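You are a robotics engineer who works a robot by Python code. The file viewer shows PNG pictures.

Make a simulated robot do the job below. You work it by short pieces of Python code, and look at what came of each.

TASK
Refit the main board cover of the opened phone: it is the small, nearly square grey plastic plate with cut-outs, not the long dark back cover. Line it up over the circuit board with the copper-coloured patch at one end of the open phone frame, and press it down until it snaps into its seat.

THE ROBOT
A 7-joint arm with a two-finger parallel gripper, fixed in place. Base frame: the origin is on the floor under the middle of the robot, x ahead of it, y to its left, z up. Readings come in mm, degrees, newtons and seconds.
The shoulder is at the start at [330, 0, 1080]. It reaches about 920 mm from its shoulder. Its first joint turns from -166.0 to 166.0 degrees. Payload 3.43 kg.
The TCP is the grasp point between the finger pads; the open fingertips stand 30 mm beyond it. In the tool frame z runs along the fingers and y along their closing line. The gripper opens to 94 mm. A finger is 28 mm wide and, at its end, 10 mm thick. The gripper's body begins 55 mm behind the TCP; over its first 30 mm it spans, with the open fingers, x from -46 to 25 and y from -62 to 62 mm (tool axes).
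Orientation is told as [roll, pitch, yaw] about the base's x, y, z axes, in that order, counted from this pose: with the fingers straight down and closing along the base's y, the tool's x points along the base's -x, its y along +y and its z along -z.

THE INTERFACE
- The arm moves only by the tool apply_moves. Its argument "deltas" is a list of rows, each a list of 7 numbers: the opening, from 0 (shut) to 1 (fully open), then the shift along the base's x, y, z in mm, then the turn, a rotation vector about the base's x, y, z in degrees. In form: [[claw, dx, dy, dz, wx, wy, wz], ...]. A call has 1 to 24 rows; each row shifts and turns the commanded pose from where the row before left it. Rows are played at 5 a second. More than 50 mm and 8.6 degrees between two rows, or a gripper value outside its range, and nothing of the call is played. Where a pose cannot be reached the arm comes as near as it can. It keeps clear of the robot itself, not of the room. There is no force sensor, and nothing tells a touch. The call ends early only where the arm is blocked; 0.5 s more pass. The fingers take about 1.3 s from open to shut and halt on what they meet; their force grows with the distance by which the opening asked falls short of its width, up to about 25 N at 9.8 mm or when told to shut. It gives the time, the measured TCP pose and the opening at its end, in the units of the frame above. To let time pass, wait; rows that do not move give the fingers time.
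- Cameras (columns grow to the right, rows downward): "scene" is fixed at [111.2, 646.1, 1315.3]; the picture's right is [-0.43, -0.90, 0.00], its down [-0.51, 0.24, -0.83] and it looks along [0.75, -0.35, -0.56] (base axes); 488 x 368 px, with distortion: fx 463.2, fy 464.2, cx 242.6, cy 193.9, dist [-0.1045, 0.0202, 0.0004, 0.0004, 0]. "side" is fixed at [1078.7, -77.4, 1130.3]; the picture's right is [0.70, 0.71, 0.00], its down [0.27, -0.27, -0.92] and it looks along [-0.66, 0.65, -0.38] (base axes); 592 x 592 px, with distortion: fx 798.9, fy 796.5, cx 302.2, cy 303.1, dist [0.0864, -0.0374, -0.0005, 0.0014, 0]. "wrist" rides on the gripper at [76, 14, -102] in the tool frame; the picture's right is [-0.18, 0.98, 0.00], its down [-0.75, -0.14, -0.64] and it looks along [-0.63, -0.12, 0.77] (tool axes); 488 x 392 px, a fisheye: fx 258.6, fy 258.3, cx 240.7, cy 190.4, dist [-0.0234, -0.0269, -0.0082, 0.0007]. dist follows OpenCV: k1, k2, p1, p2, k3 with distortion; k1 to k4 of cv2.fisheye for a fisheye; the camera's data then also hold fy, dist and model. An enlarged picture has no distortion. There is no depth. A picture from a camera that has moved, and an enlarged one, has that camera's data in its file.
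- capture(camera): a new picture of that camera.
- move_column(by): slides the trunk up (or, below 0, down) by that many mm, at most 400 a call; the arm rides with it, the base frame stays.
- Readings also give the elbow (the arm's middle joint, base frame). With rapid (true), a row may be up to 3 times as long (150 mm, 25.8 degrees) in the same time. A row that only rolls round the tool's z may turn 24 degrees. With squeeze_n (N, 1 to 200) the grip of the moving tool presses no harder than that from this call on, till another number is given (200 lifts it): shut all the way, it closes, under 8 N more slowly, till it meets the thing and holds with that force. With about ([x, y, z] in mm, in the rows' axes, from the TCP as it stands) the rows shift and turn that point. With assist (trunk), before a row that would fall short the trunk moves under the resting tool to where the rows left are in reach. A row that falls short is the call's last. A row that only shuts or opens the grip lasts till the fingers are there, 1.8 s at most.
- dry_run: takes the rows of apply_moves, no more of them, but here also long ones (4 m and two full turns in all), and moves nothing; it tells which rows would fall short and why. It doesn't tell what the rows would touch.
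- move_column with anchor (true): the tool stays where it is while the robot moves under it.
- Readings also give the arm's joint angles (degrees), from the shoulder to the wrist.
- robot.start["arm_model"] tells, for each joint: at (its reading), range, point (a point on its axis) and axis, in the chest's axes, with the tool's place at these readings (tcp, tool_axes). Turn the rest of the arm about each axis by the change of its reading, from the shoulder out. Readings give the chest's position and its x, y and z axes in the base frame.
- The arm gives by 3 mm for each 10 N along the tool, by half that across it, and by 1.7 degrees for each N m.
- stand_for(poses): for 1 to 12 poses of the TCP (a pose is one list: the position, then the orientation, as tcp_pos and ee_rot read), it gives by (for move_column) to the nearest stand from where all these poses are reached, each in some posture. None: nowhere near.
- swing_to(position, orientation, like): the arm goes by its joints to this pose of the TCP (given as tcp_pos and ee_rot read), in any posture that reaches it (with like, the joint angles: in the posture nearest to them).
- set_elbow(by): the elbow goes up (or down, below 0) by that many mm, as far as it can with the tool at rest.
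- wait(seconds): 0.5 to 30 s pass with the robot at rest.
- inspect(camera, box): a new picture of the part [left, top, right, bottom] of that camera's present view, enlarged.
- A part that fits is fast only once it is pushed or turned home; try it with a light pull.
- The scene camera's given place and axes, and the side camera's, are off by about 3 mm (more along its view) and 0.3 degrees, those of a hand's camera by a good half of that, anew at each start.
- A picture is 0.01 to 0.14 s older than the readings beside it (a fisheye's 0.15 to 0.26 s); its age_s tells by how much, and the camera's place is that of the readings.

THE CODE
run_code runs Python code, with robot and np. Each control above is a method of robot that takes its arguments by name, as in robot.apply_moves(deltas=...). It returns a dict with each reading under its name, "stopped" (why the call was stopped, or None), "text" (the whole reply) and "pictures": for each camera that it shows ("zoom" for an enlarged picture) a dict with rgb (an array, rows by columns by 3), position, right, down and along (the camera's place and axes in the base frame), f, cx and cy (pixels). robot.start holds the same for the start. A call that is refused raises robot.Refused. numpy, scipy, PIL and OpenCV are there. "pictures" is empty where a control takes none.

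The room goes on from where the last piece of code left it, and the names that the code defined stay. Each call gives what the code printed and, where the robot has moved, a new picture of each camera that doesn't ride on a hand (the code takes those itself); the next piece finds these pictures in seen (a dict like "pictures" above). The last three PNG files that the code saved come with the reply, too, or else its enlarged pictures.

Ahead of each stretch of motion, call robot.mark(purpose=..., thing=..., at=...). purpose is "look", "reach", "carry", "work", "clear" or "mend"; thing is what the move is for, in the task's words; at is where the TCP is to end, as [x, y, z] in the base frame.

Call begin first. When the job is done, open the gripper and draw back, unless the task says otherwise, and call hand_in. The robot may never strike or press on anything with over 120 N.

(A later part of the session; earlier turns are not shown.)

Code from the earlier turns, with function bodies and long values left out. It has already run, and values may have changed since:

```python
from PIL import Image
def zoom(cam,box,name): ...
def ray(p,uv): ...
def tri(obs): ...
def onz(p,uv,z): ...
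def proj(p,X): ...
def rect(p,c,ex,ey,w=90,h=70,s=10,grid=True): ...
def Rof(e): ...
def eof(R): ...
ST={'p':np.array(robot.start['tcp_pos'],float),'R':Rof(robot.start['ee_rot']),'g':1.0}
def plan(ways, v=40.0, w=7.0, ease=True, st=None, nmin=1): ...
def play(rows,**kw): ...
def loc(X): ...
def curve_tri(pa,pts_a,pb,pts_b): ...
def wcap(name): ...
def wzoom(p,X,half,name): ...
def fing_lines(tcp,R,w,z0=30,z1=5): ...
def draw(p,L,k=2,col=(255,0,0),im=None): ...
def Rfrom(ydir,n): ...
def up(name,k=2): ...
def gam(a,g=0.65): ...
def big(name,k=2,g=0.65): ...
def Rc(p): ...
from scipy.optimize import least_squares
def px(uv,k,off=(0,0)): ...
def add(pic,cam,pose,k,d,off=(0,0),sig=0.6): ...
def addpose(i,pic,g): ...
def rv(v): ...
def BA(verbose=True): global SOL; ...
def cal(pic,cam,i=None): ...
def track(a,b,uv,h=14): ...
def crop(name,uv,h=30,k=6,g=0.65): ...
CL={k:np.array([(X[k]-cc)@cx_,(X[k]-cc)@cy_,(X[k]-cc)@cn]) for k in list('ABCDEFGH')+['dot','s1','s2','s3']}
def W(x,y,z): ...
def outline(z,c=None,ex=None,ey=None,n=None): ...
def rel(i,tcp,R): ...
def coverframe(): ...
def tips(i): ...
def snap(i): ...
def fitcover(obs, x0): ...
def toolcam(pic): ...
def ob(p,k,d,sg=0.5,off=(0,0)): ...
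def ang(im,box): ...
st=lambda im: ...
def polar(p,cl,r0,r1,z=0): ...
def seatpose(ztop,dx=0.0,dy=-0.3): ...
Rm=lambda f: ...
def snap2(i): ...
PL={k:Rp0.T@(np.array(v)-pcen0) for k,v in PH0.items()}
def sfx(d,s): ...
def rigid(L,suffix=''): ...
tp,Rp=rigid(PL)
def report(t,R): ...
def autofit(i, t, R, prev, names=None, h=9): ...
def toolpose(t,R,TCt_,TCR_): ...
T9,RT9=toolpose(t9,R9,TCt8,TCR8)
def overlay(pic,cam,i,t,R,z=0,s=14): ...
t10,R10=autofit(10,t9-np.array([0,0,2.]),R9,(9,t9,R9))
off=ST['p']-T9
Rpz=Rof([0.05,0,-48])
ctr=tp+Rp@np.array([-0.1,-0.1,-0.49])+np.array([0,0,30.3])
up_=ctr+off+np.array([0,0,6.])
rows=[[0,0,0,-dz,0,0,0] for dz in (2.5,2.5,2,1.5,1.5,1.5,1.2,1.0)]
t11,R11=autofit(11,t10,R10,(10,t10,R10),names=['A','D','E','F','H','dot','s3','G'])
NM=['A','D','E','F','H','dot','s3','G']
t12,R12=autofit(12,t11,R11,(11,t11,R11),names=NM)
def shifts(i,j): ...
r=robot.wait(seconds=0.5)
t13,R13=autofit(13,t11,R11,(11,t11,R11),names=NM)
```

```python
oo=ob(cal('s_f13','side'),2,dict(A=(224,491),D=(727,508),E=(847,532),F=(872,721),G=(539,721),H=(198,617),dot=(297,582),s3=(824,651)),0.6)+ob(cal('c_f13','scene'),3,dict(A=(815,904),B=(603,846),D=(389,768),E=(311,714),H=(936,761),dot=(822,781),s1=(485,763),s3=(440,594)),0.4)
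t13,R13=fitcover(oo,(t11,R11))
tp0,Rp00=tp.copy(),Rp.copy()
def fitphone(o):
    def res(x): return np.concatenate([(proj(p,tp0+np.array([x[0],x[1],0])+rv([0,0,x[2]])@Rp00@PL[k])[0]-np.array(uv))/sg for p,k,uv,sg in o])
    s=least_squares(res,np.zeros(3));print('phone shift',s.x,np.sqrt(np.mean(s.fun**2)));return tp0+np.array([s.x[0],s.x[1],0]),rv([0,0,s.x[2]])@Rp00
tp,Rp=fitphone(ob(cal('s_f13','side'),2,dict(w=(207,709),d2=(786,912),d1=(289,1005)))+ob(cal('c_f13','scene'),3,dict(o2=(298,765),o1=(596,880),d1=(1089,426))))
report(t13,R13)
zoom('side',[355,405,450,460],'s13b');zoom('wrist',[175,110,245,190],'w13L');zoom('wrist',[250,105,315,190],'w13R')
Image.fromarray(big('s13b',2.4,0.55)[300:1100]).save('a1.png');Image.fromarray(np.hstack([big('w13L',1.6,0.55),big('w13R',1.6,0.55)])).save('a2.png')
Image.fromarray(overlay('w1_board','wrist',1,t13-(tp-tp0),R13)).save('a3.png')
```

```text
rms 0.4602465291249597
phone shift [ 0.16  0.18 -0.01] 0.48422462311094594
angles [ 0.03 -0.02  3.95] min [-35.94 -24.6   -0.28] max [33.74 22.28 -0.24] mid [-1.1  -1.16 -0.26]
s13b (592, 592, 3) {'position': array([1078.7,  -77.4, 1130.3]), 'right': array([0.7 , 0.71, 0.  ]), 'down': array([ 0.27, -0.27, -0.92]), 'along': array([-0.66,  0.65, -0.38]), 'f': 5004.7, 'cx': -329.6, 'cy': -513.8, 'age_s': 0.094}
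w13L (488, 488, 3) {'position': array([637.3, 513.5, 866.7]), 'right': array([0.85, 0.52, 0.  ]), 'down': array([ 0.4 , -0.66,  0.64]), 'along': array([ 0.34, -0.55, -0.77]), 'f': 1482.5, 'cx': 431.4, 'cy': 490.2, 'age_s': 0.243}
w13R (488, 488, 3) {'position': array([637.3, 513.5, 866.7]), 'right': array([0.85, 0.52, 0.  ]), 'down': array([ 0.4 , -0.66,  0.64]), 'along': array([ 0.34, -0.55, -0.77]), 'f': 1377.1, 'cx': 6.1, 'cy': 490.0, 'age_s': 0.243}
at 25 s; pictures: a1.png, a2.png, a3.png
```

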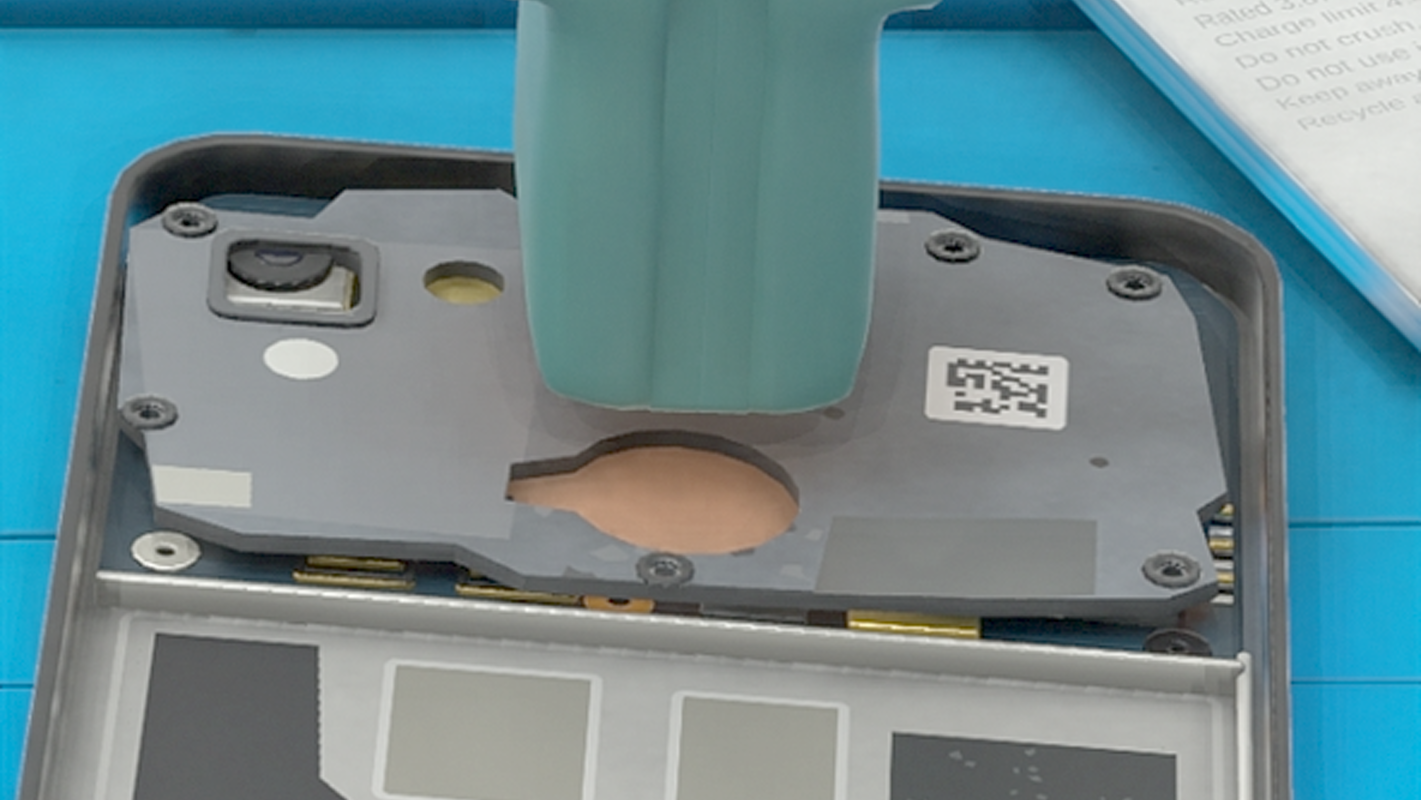

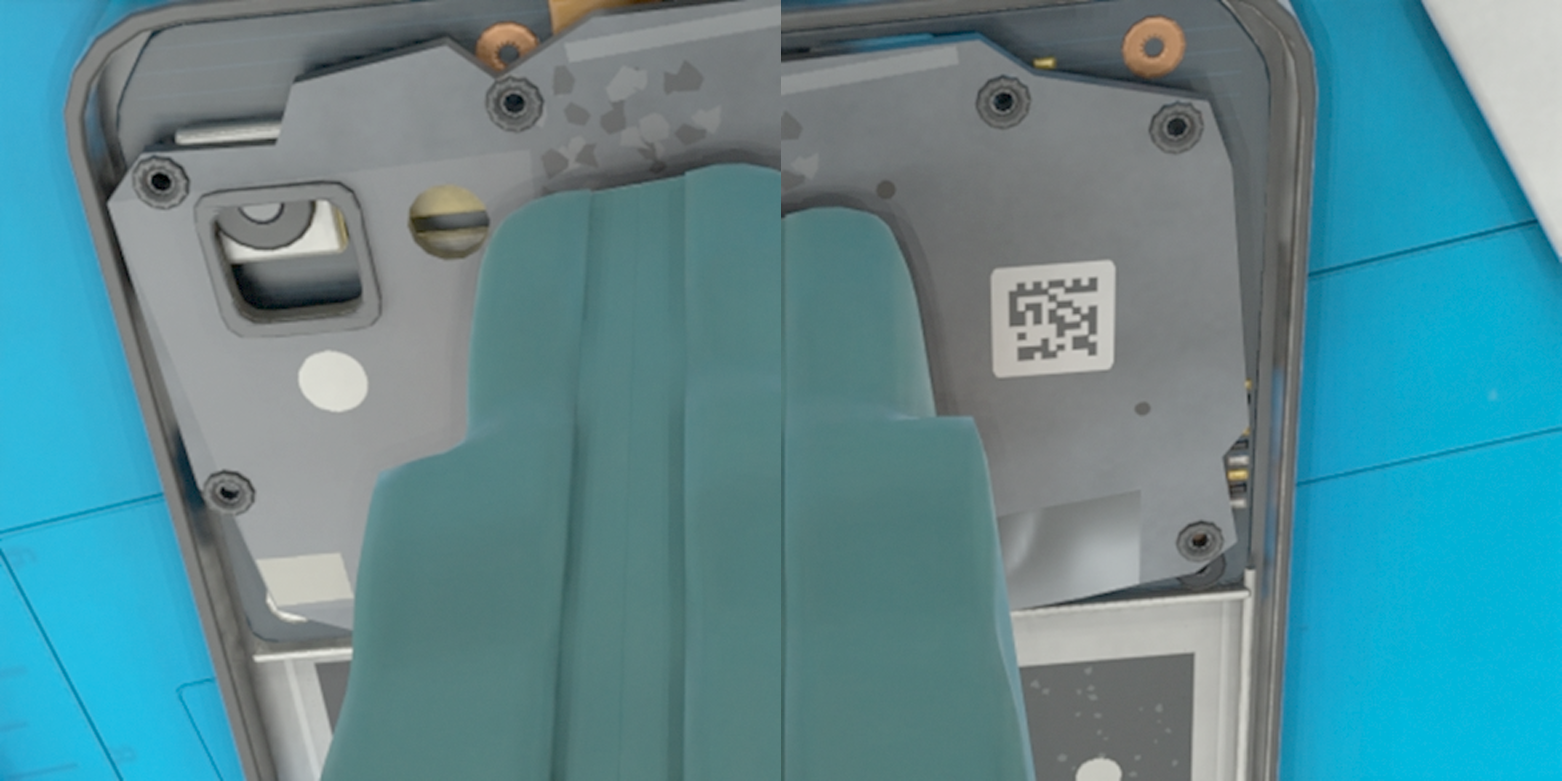

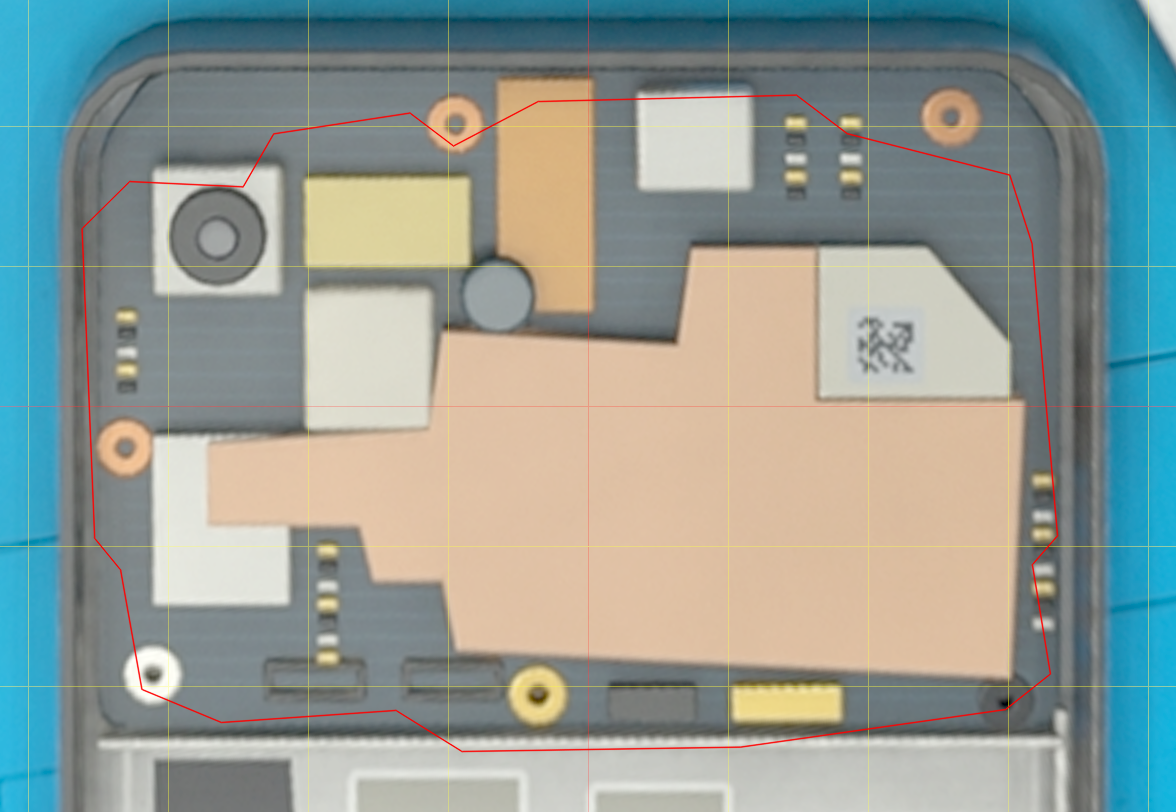

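```python
tpS,RpS=tp.copy(),Rp.copy()
ta,Ra=autofit(13,t13,R13,(10,t10,R10),names=['A','B','D','E','H','dot','s3']);report(ta,Ra)
# rigid phone tracking 10 -> 13, full translation
def trackset(i,j,pts):
    o=[]
    for cam,pre,h in (('side','s_f',15),('scene','c_f',10)):
        p=cal(f'{pre}{i}',cam)
        for X_ in pts:
            uv=proj(p,X_)[0];d,q=track(f'{pre}{i}',f'{pre}{j}',uv,h=h)
            if q>0.9: o.append((p,X_,uv+d))
    s=least_squares(lambda x:np.concatenate([proj(p,X_+x)[0]-uv for p,X_,uv in o]),np.zeros(3),loss='soft_l1',f_scale=0.2)
    return len(o),Rp.T@s.x,np.sqrt(np.mean(s.fun**2))
pp=[tp0+Rp00@np.array(v) for v in [PL['d1'],PL['d2'],PL['w'],(-20,-33,-4.4),(-12,-42,-4.4),(-5,-30,-4.4),(-30,24,0),(30,24,0),(-35,20,0),(35,20,0)]]
cp=[t10+R10@np.array(v) for v in [CL['A'],CL['B'],CL['D'],CL['E'],CL['dot'],CL['s3'],(20,-2,0),(24,-2,0),CL['F'],CL['G']]]
for j in (11,12,13): print(j,'phone',trackset(10,j,pp),'cover',trackset(10,j,cp))
```

```text
12 features
rms 0.17226100462519559
angles [ 0.07 -0.03  3.85] min [-35.99 -24.63  -0.33] max [33.65 22.22 -0.26] mid [-1.17 -1.2  -0.29]
11 phone (13, array([ 0.04, -0.04, -0.  ]), np.float64(4.166961383031441)) cover (14, array([-0.01, -0.1 , -0.14]), np.float64(0.10230522924863779))
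12 phone (13, array([ 0.19, -0.  , -0.05]), np.float64(4.073592424179974)) cover (14, array([ 0.13, -0.09, -0.18]), np.float64(0.12497588208614135))
13 phone (10, array([ 0.47, -5.96,  3.81]), np.float64(2.6522302326339977)) cover (11, array([-0.8 , -1.07,  0.21]), np.float64(0.19941341671424948))
at 25 s; pictures: none, as the robot has not moved
```

```python
robot.mark(purpose='work',thing='main board cover',at=list(map(float,ctr+2*Rp[:,0])))
sd=Rp@np.array([1.1,0.3,0])
r=play([[0,0,0,-3,0,0,0],[0,0,0,-2,0,0,0],[0,0,0,-1.1,0,0,0],[0,sd[0],sd[1],0,0,0,0],[0,sd[0],sd[1],0,0,0,0]])
r=robot.wait(seconds=0.5);ST['r']=r
snap2(14)
pp=[tpS+RpS@np.array(v) for v in [PL['d1'],PL['d2'],PL['w'],PL['o2'],(-30,24,0),(30,24,0),(-35,20,0),(35,20,0)]]
cp=[ta+Ra@np.array(v) for v in [CL['A'],CL['D'],CL['E'],CL['H'],CL['dot'],CL['s3'],(24,-2,0),CL['F'],CL['G']]]
def trackset(i,j,pts):
    o=[]
    for cam,pre,h in (('side','s_f',13),('scene','c_f',9)):
        p=cal(f'{pre}{i}',cam);D=[]
        for X_ in pts:
            uv=proj(p,X_)[0];d,q=track(f'{pre}{i}',f'{pre}{j}',uv,h=h)
            if q>0.88: D.append((p,X_,uv,d))
        med=np.median([a[3] for a in D],0);o+=[(a[0],a[1],a[2]+a[3]) for a in D if np.linalg.norm(a[3]-med)<1.2]
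    s=least_squares(lambda x:np.concatenate([proj(p,X_+x)[0]-uv for p,X_,uv in o]),np.zeros(3))
    return len(o),Rp.T@s.x,round(float(np.sqrt(np.mean(s.fun**2))),2)
print('phone',trackset(13,14,pp),'cover',trackset(13,14,cp))
```

```text
stopped None | cmd [680.01 448.59 757.87] [  0.05   0.   -48.  ] | meas [680.2, 447.5, 758.6] [0.0, -0.2, -48.0] w 0.0 q [-91.1, 74.1, 85.3, 71.0, -73.4, -88.9, 68.6]
w14_wide (488, 488, 3) {'position': array([638.3, 513.9, 862.5]), 'right': array([0.85, 0.52, 0.  ]), 'down': array([ 0.4 , -0.66,  0.64]), 'along': array([ 0.34, -0.55, -0.77]), 'f': 844.4, 'cx': 227.9, 'cy': 331.0, 'age_s': 0.227}
s_f14 (592, 592, 3) {'position': array([1078.7,  -77.4, 1130.3]), 'right': array([0.7 , 0.71, 0.  ]), 'down': array([ 0.27, -0.27, -0.92]), 'along': array([-0.66,  0.65, -0.38]), 'f': 3961.0, 'cx': -211.2, 'cy': -332.5, 'age_s': 0.079}
c_f14 (372, 488, 3) {'position': array([ 111.2,  646.1, 1315.3]), 'right': array([-0.43, -0.9 ,  0.  ]), 'down': array([-0.51,  0.24, -0.83]), 'along': array([ 0.75, -0.35, -0.56]), 'f': 2629.8, 'cx': 407.6, 'cy': -233.3, 'age_s': 0.11}
phone (15, array([ 0.14,  0.07, -0.03]), 0.12) cover (15, array([ 0.16,  0.06, -0.01]), 0.08)
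at 27 s; pictures: scene, side, a1.png, a2.png, a3.png
```

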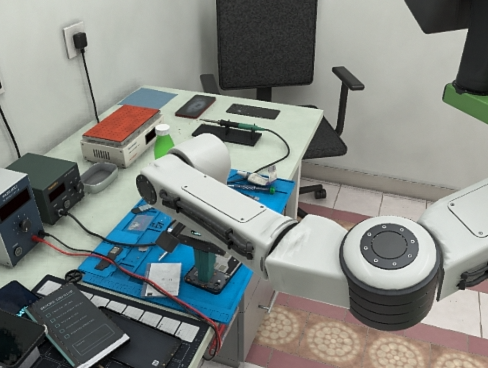

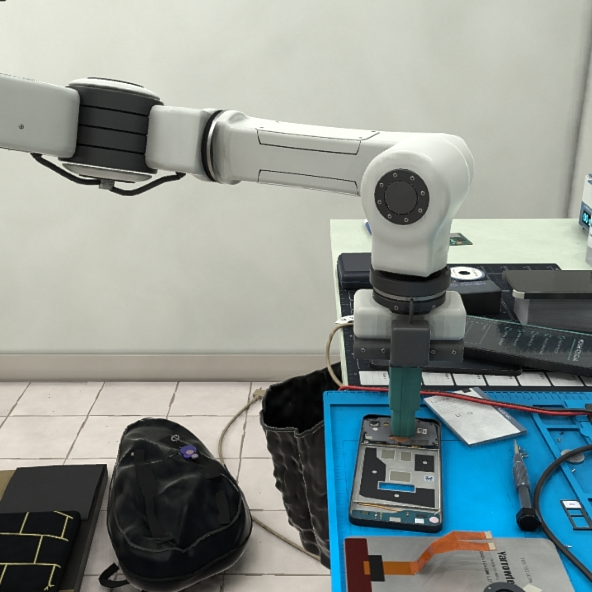

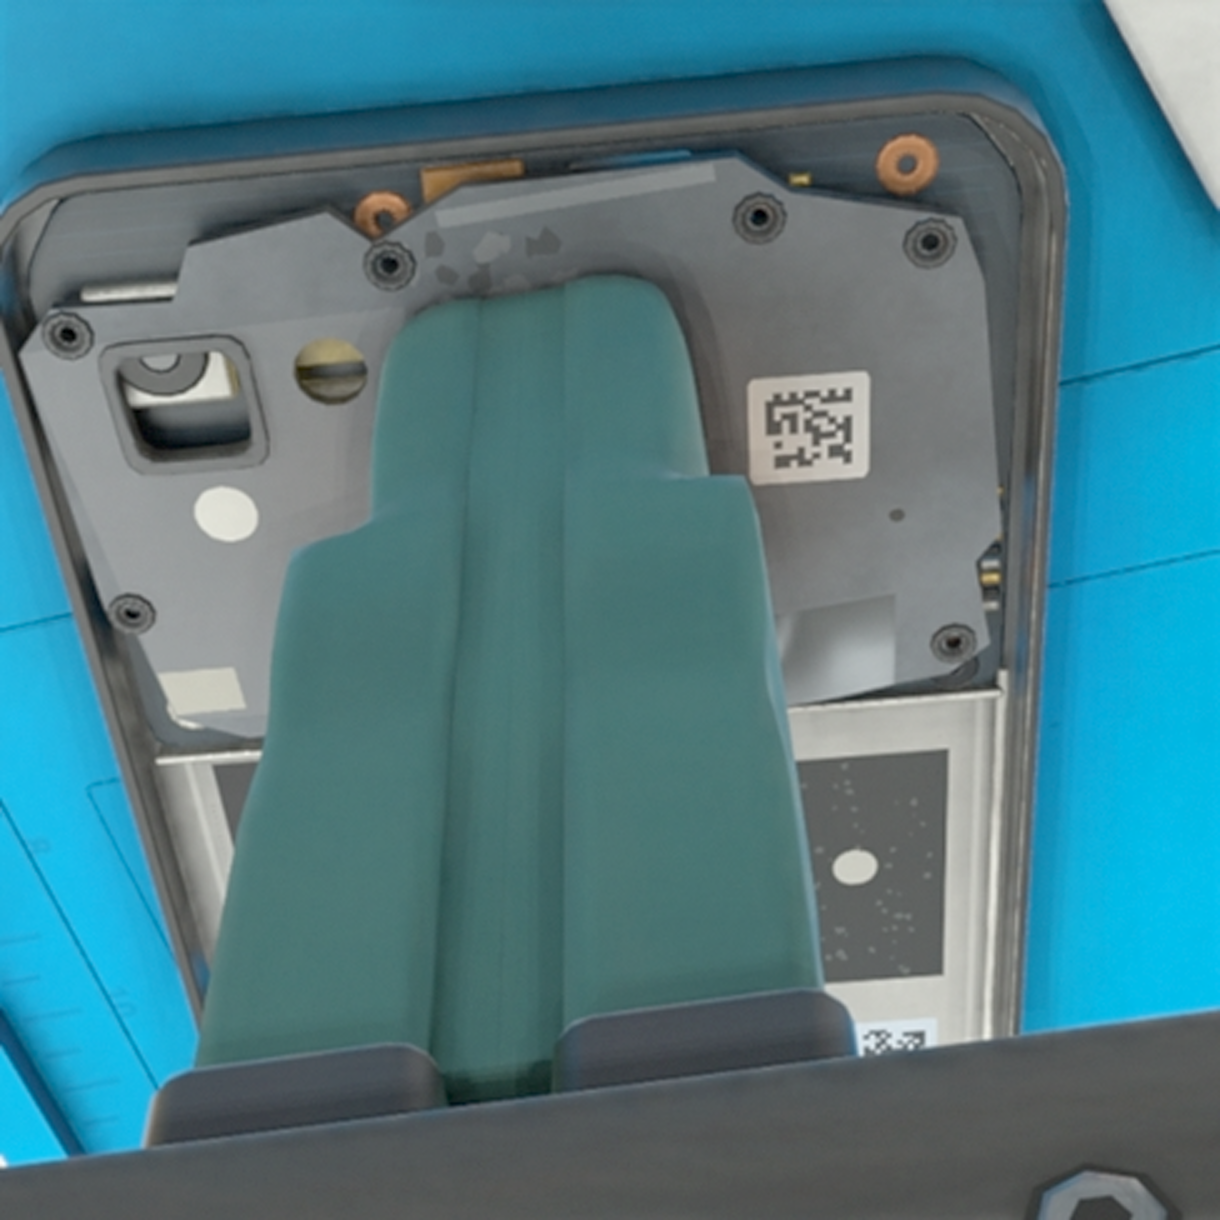

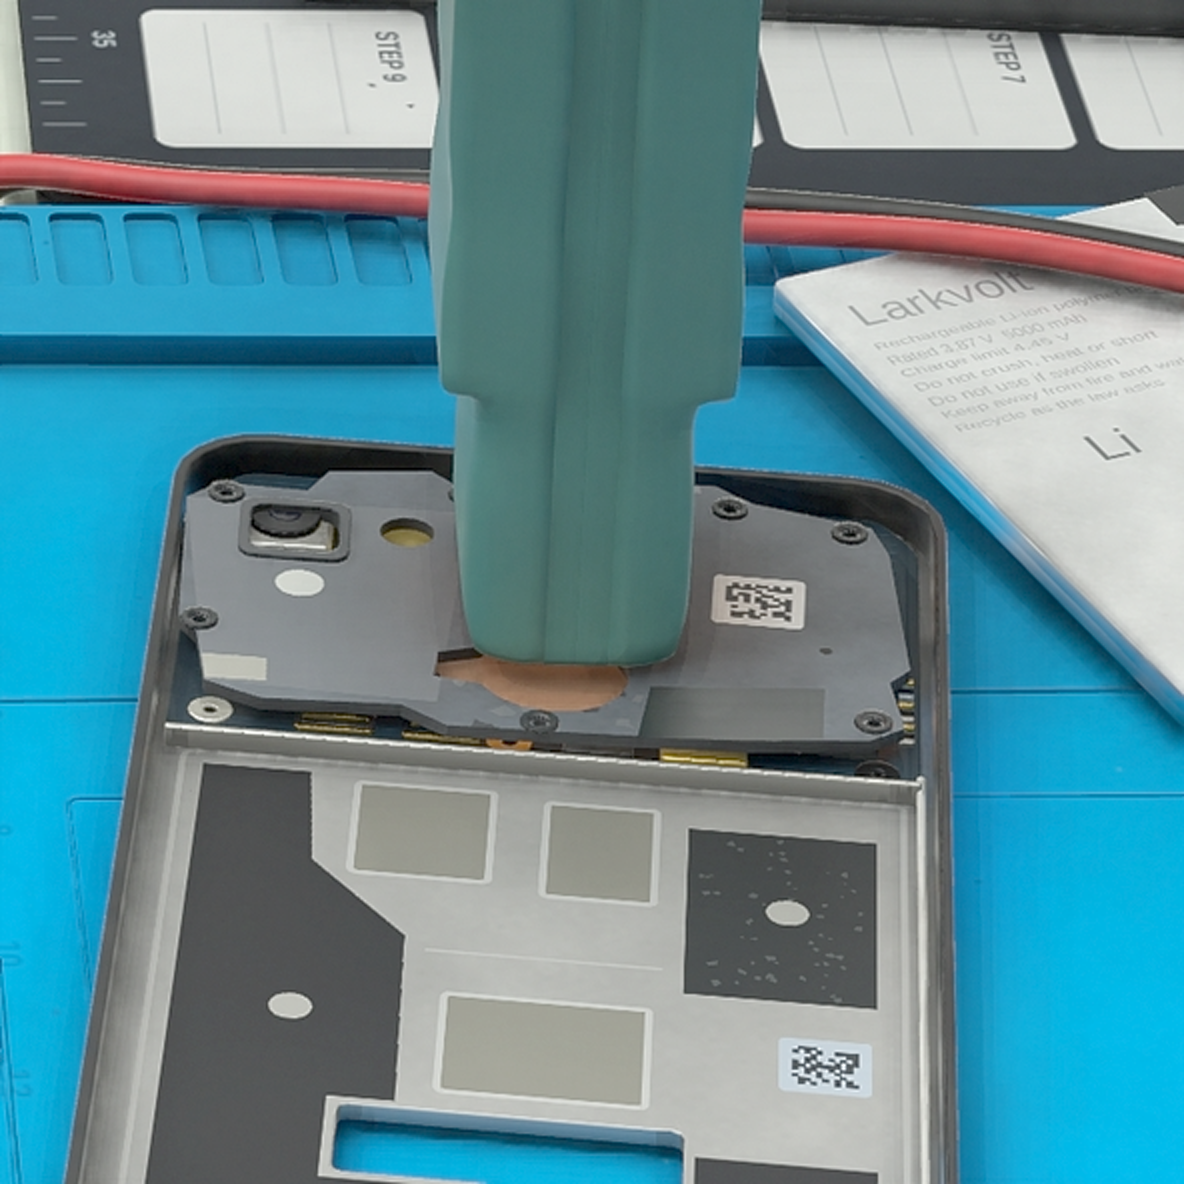

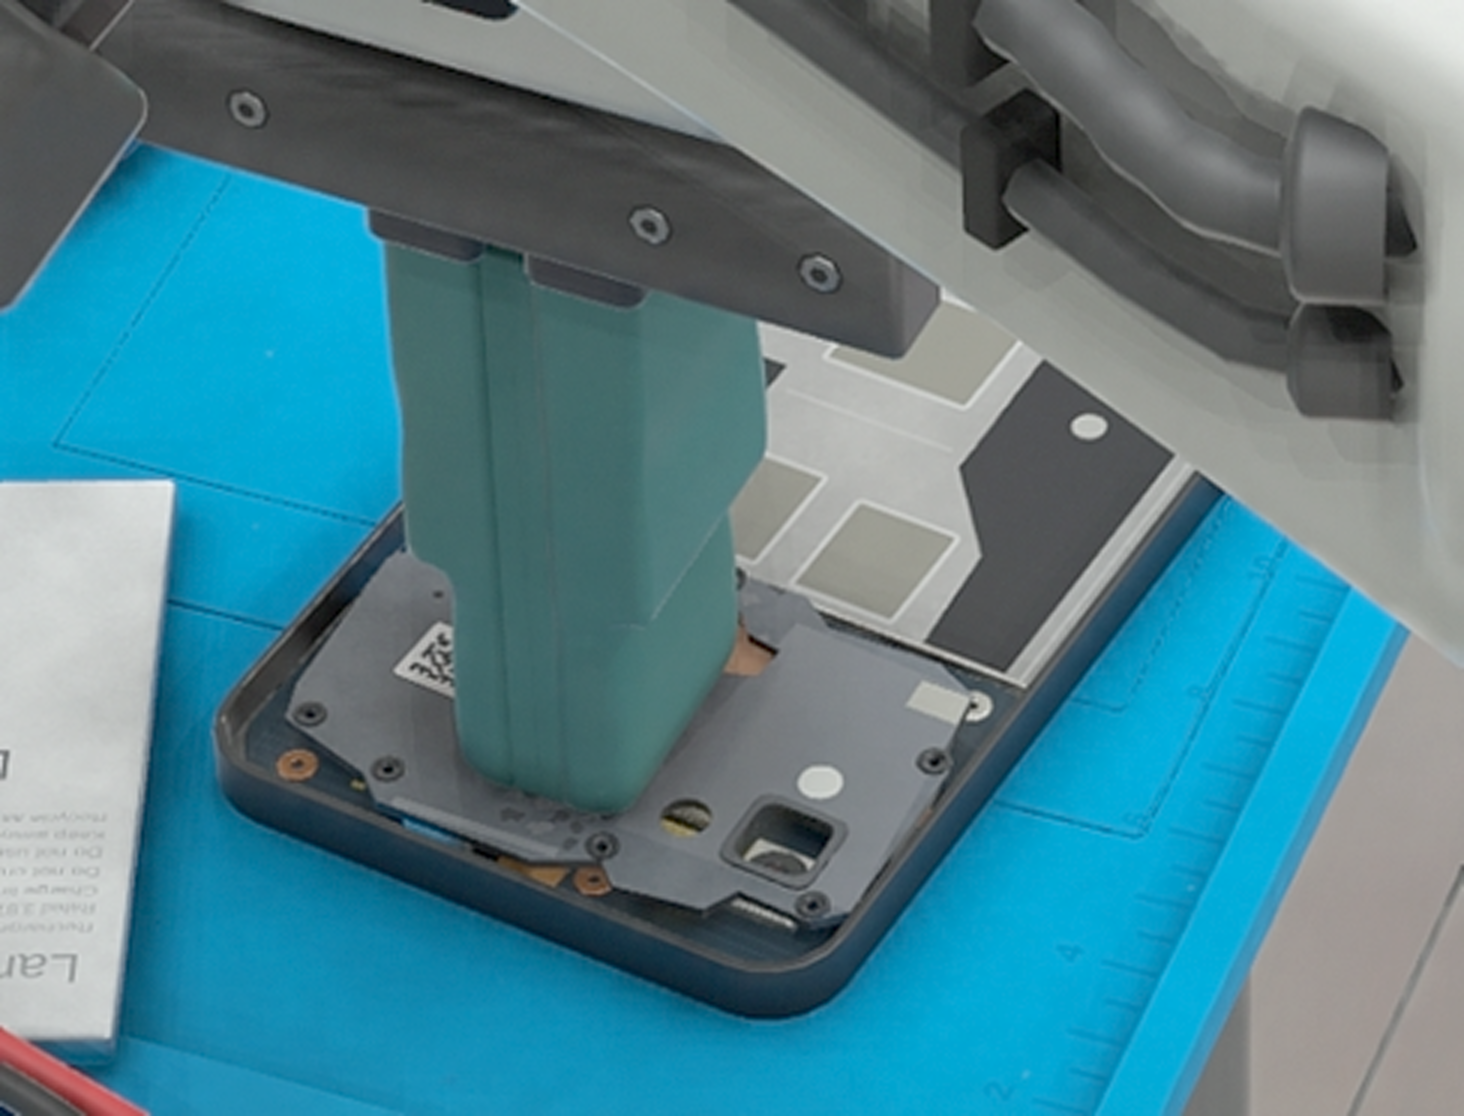

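```python
end=ST['p']+np.array([-45,-25,125.])
robot.mark(purpose='clear',thing='main board cover',at=list(map(float,end)))
rows=plan([(ST['p']+np.array([0,0,25.]),ST['R'],0),(end,ST['R'],1)],v=24)
rows[0][0]=0
for x in rows[1:]: x[0]=1
print(robot.dry_run(deltas=rows)['text'])
r=play(rows,squeeze_n=200)
r=robot.wait(seconds=0.5);ST['r']=r;print(r['text'])
p=wcap('w15');zoom('side',[345,385,465,475],'s_f15');zoom('scene',[172,235,256,300],'c_f15')
q=wzoom(p,tpS,42,'w15_z')
zoom('side',[330,290,592,540],'s_all')
print('phone',trackset(13,15,pp),'cover',trackset(13,15,cp))
Image.fromarray(big('w15_z',2)).save('a1.png');Image.fromarray(big('s_f15',2)).save('a2.png');Image.fromarray(big('s_all',1.6,0.8)).save('a3.png')
```

```text
every row is in reach
stopped None | cmd [635.01 423.59 882.87] [  0.05   0.   -48.  ] | meas [633.7, 423.3, 883.7] [0.6, -0.1, -48.0] w 94.0 q [-98.8, 82.5, 79.8, 86.1, -81.4, -99.2, 62.1]
t: 29.5
tcp_pos: [633.9, 423.4, 883.3]
ee_rot: [0.5, -0.1, -48.0]
gripper_width: 94.0
joint angles: [-98.7, 82.4, 79.8, 86.0, -81.4, -99.2, 62.1]
elbow: [309.9, 370.8, 1040.1]
trunk travel left (down, up): [-275.0, 335.0]
chest position: [329.2, 0.6, 1082.6]
chest axes: [[1.0, 0.0, -0.0001], [0.0, 1.0, -0.0002], [0.0001, 0.0002, 1.0]]
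s_f15 (592, 592, 3) {'position': array([1078.7,  -77.4, 1130.3]), 'right': array([0.7 , 0.71, 0.  ]), 'down': array([ 0.27, -0.27, -0.92]), 'along': array([-0.66,  0.65, -0.38]), 'f': 3961.0, 'cx': -211.2, 'cy': -332.5, 'age_s': 0.097}
c_f15 (372, 488, 3) {'position': array([ 111.2,  646.1, 1315.3]), 'right': array([-0.43, -0.9 ,  0.  ]), 'down': array([-0.51,  0.24, -0.83]), 'along': array([ 0.75, -0.35, -0.56]), 'f': 2629.8, 'cx': 407.6, 'cy': -233.3, 'age_s': 0.095}
w15_z (488, 488, 3) {'position': array([593.5, 490. , 985.6]), 'right': array([0.85, 0.52, 0.01]), 'down': array([ 0.4 , -0.66,  0.64]), 'along': array([ 0.34, -0.54, -0.77]), 'f': 1273.1, 'cx': -22.0, 'cy': 796.6, 'age_s': 0.246}
s_all (592, 592, 3) {'position': array([1078.7,  -77.4, 1130.3]), 'right': array([0.7 , 0.71, 0.  ]), 'down': array([ 0.27, -0.27, -0.92]), 'along': array([-0.66,  0.65, -0.38]), 'f': 1827.1, 'cx': -63.1, 'cy': 41.2, 'age_s': 0.097}
phone (15, array([ 0.15,  0.05, -0.01]), 0.15) cover (15, array([ 0.17,  0.05, -0.  ]), 0.07)
at 30 s; pictures: scene, side, a1.png, a2.png, a3.png
```

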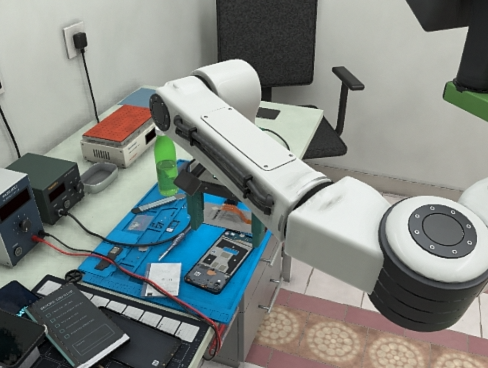

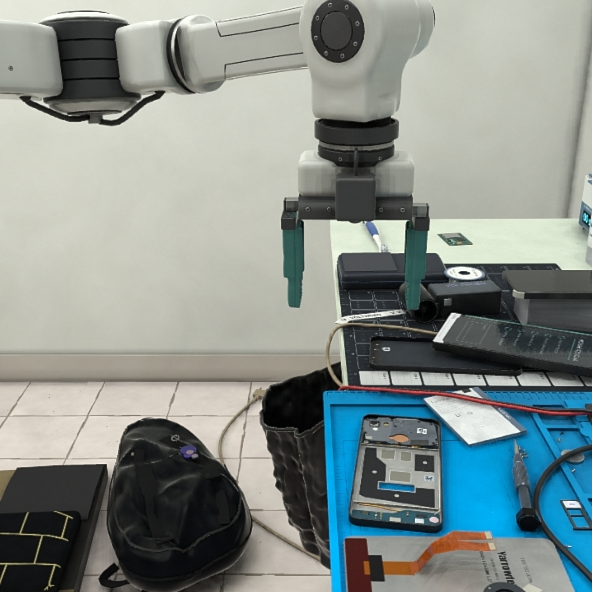

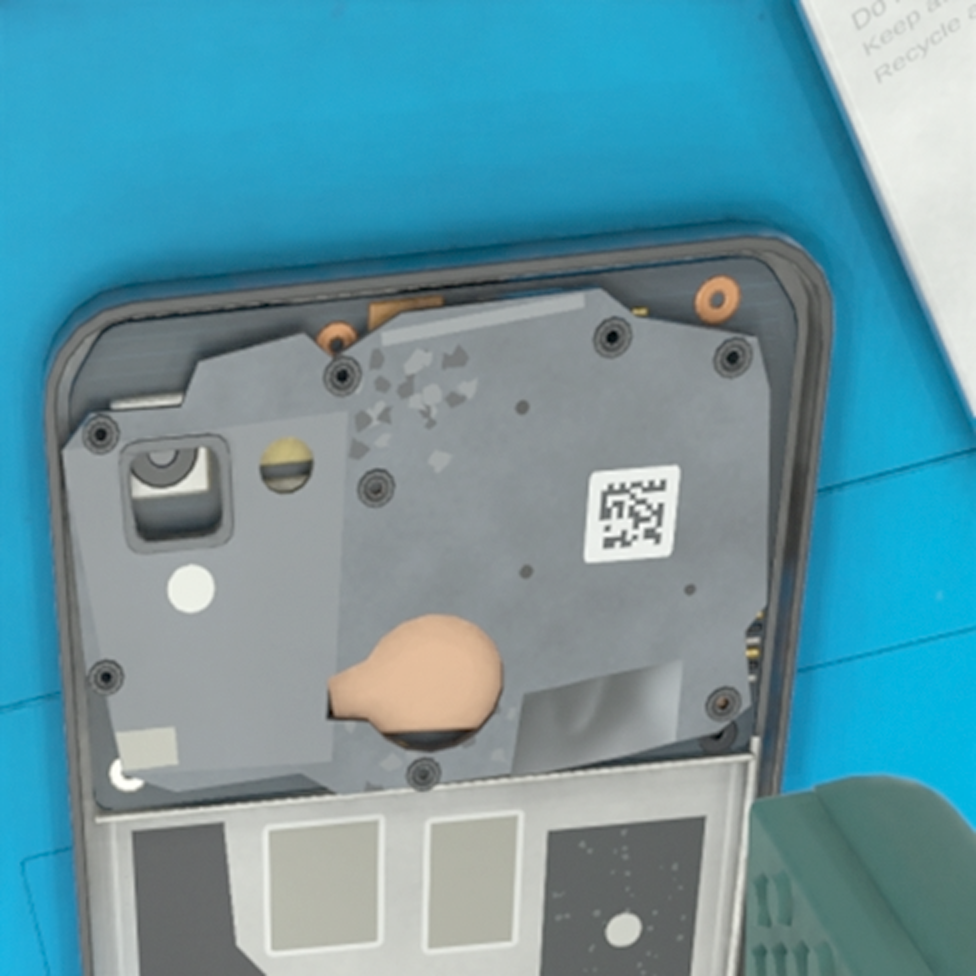

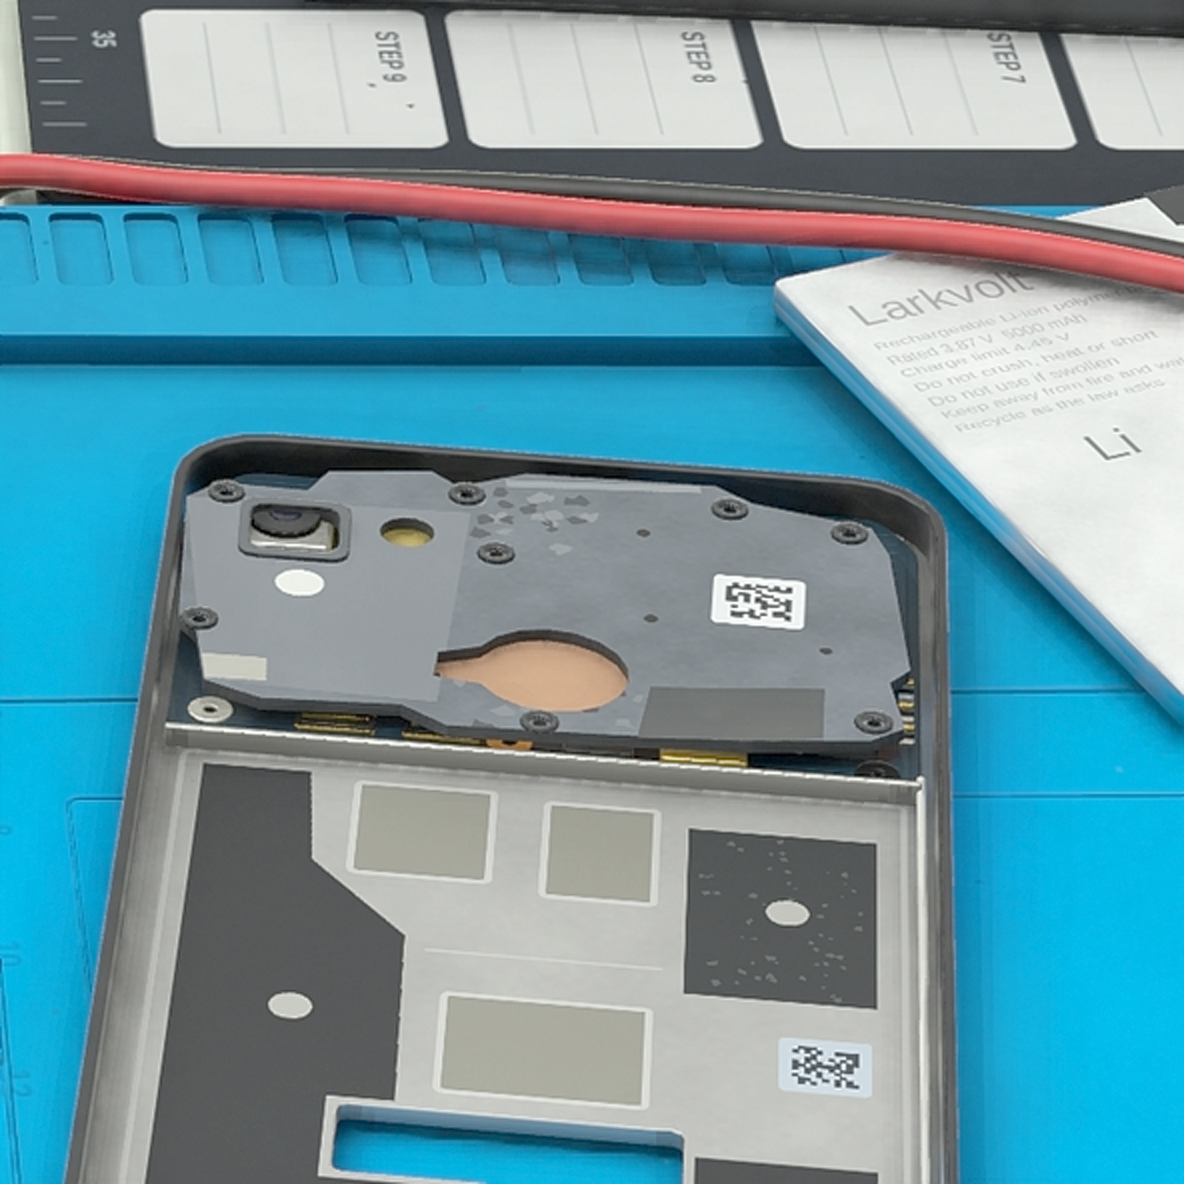

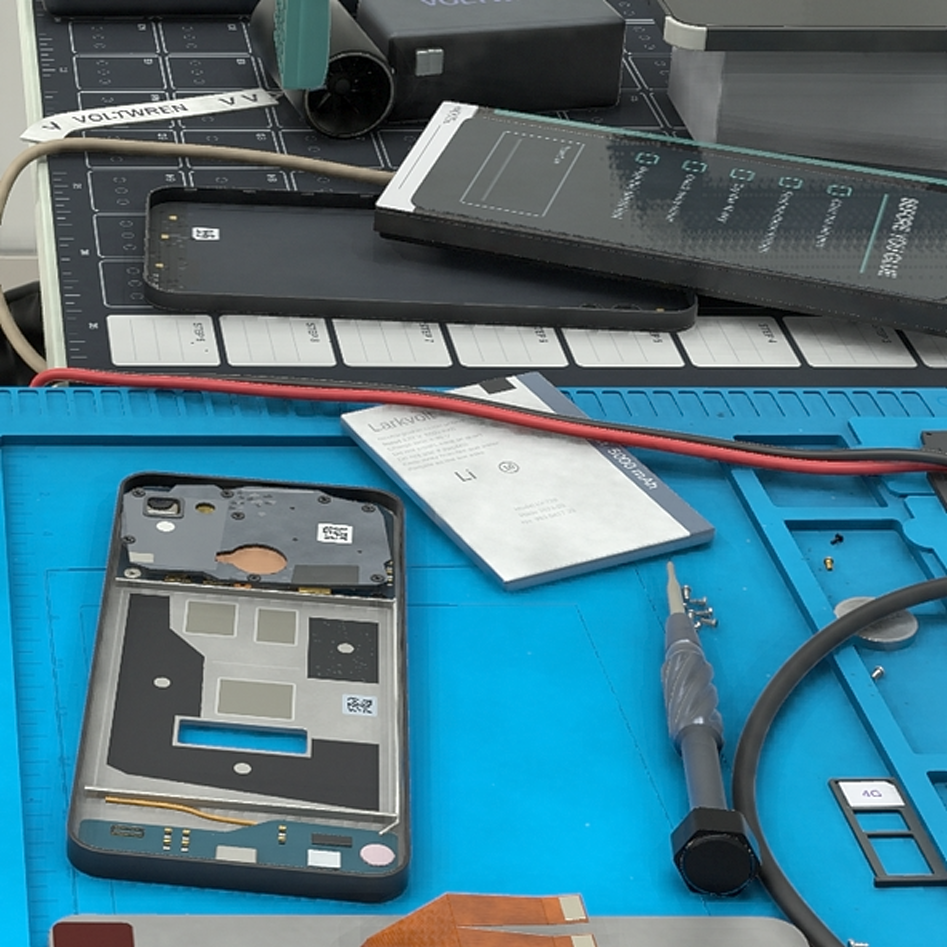

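Request:
hand_in()

```text
Handed in.
```

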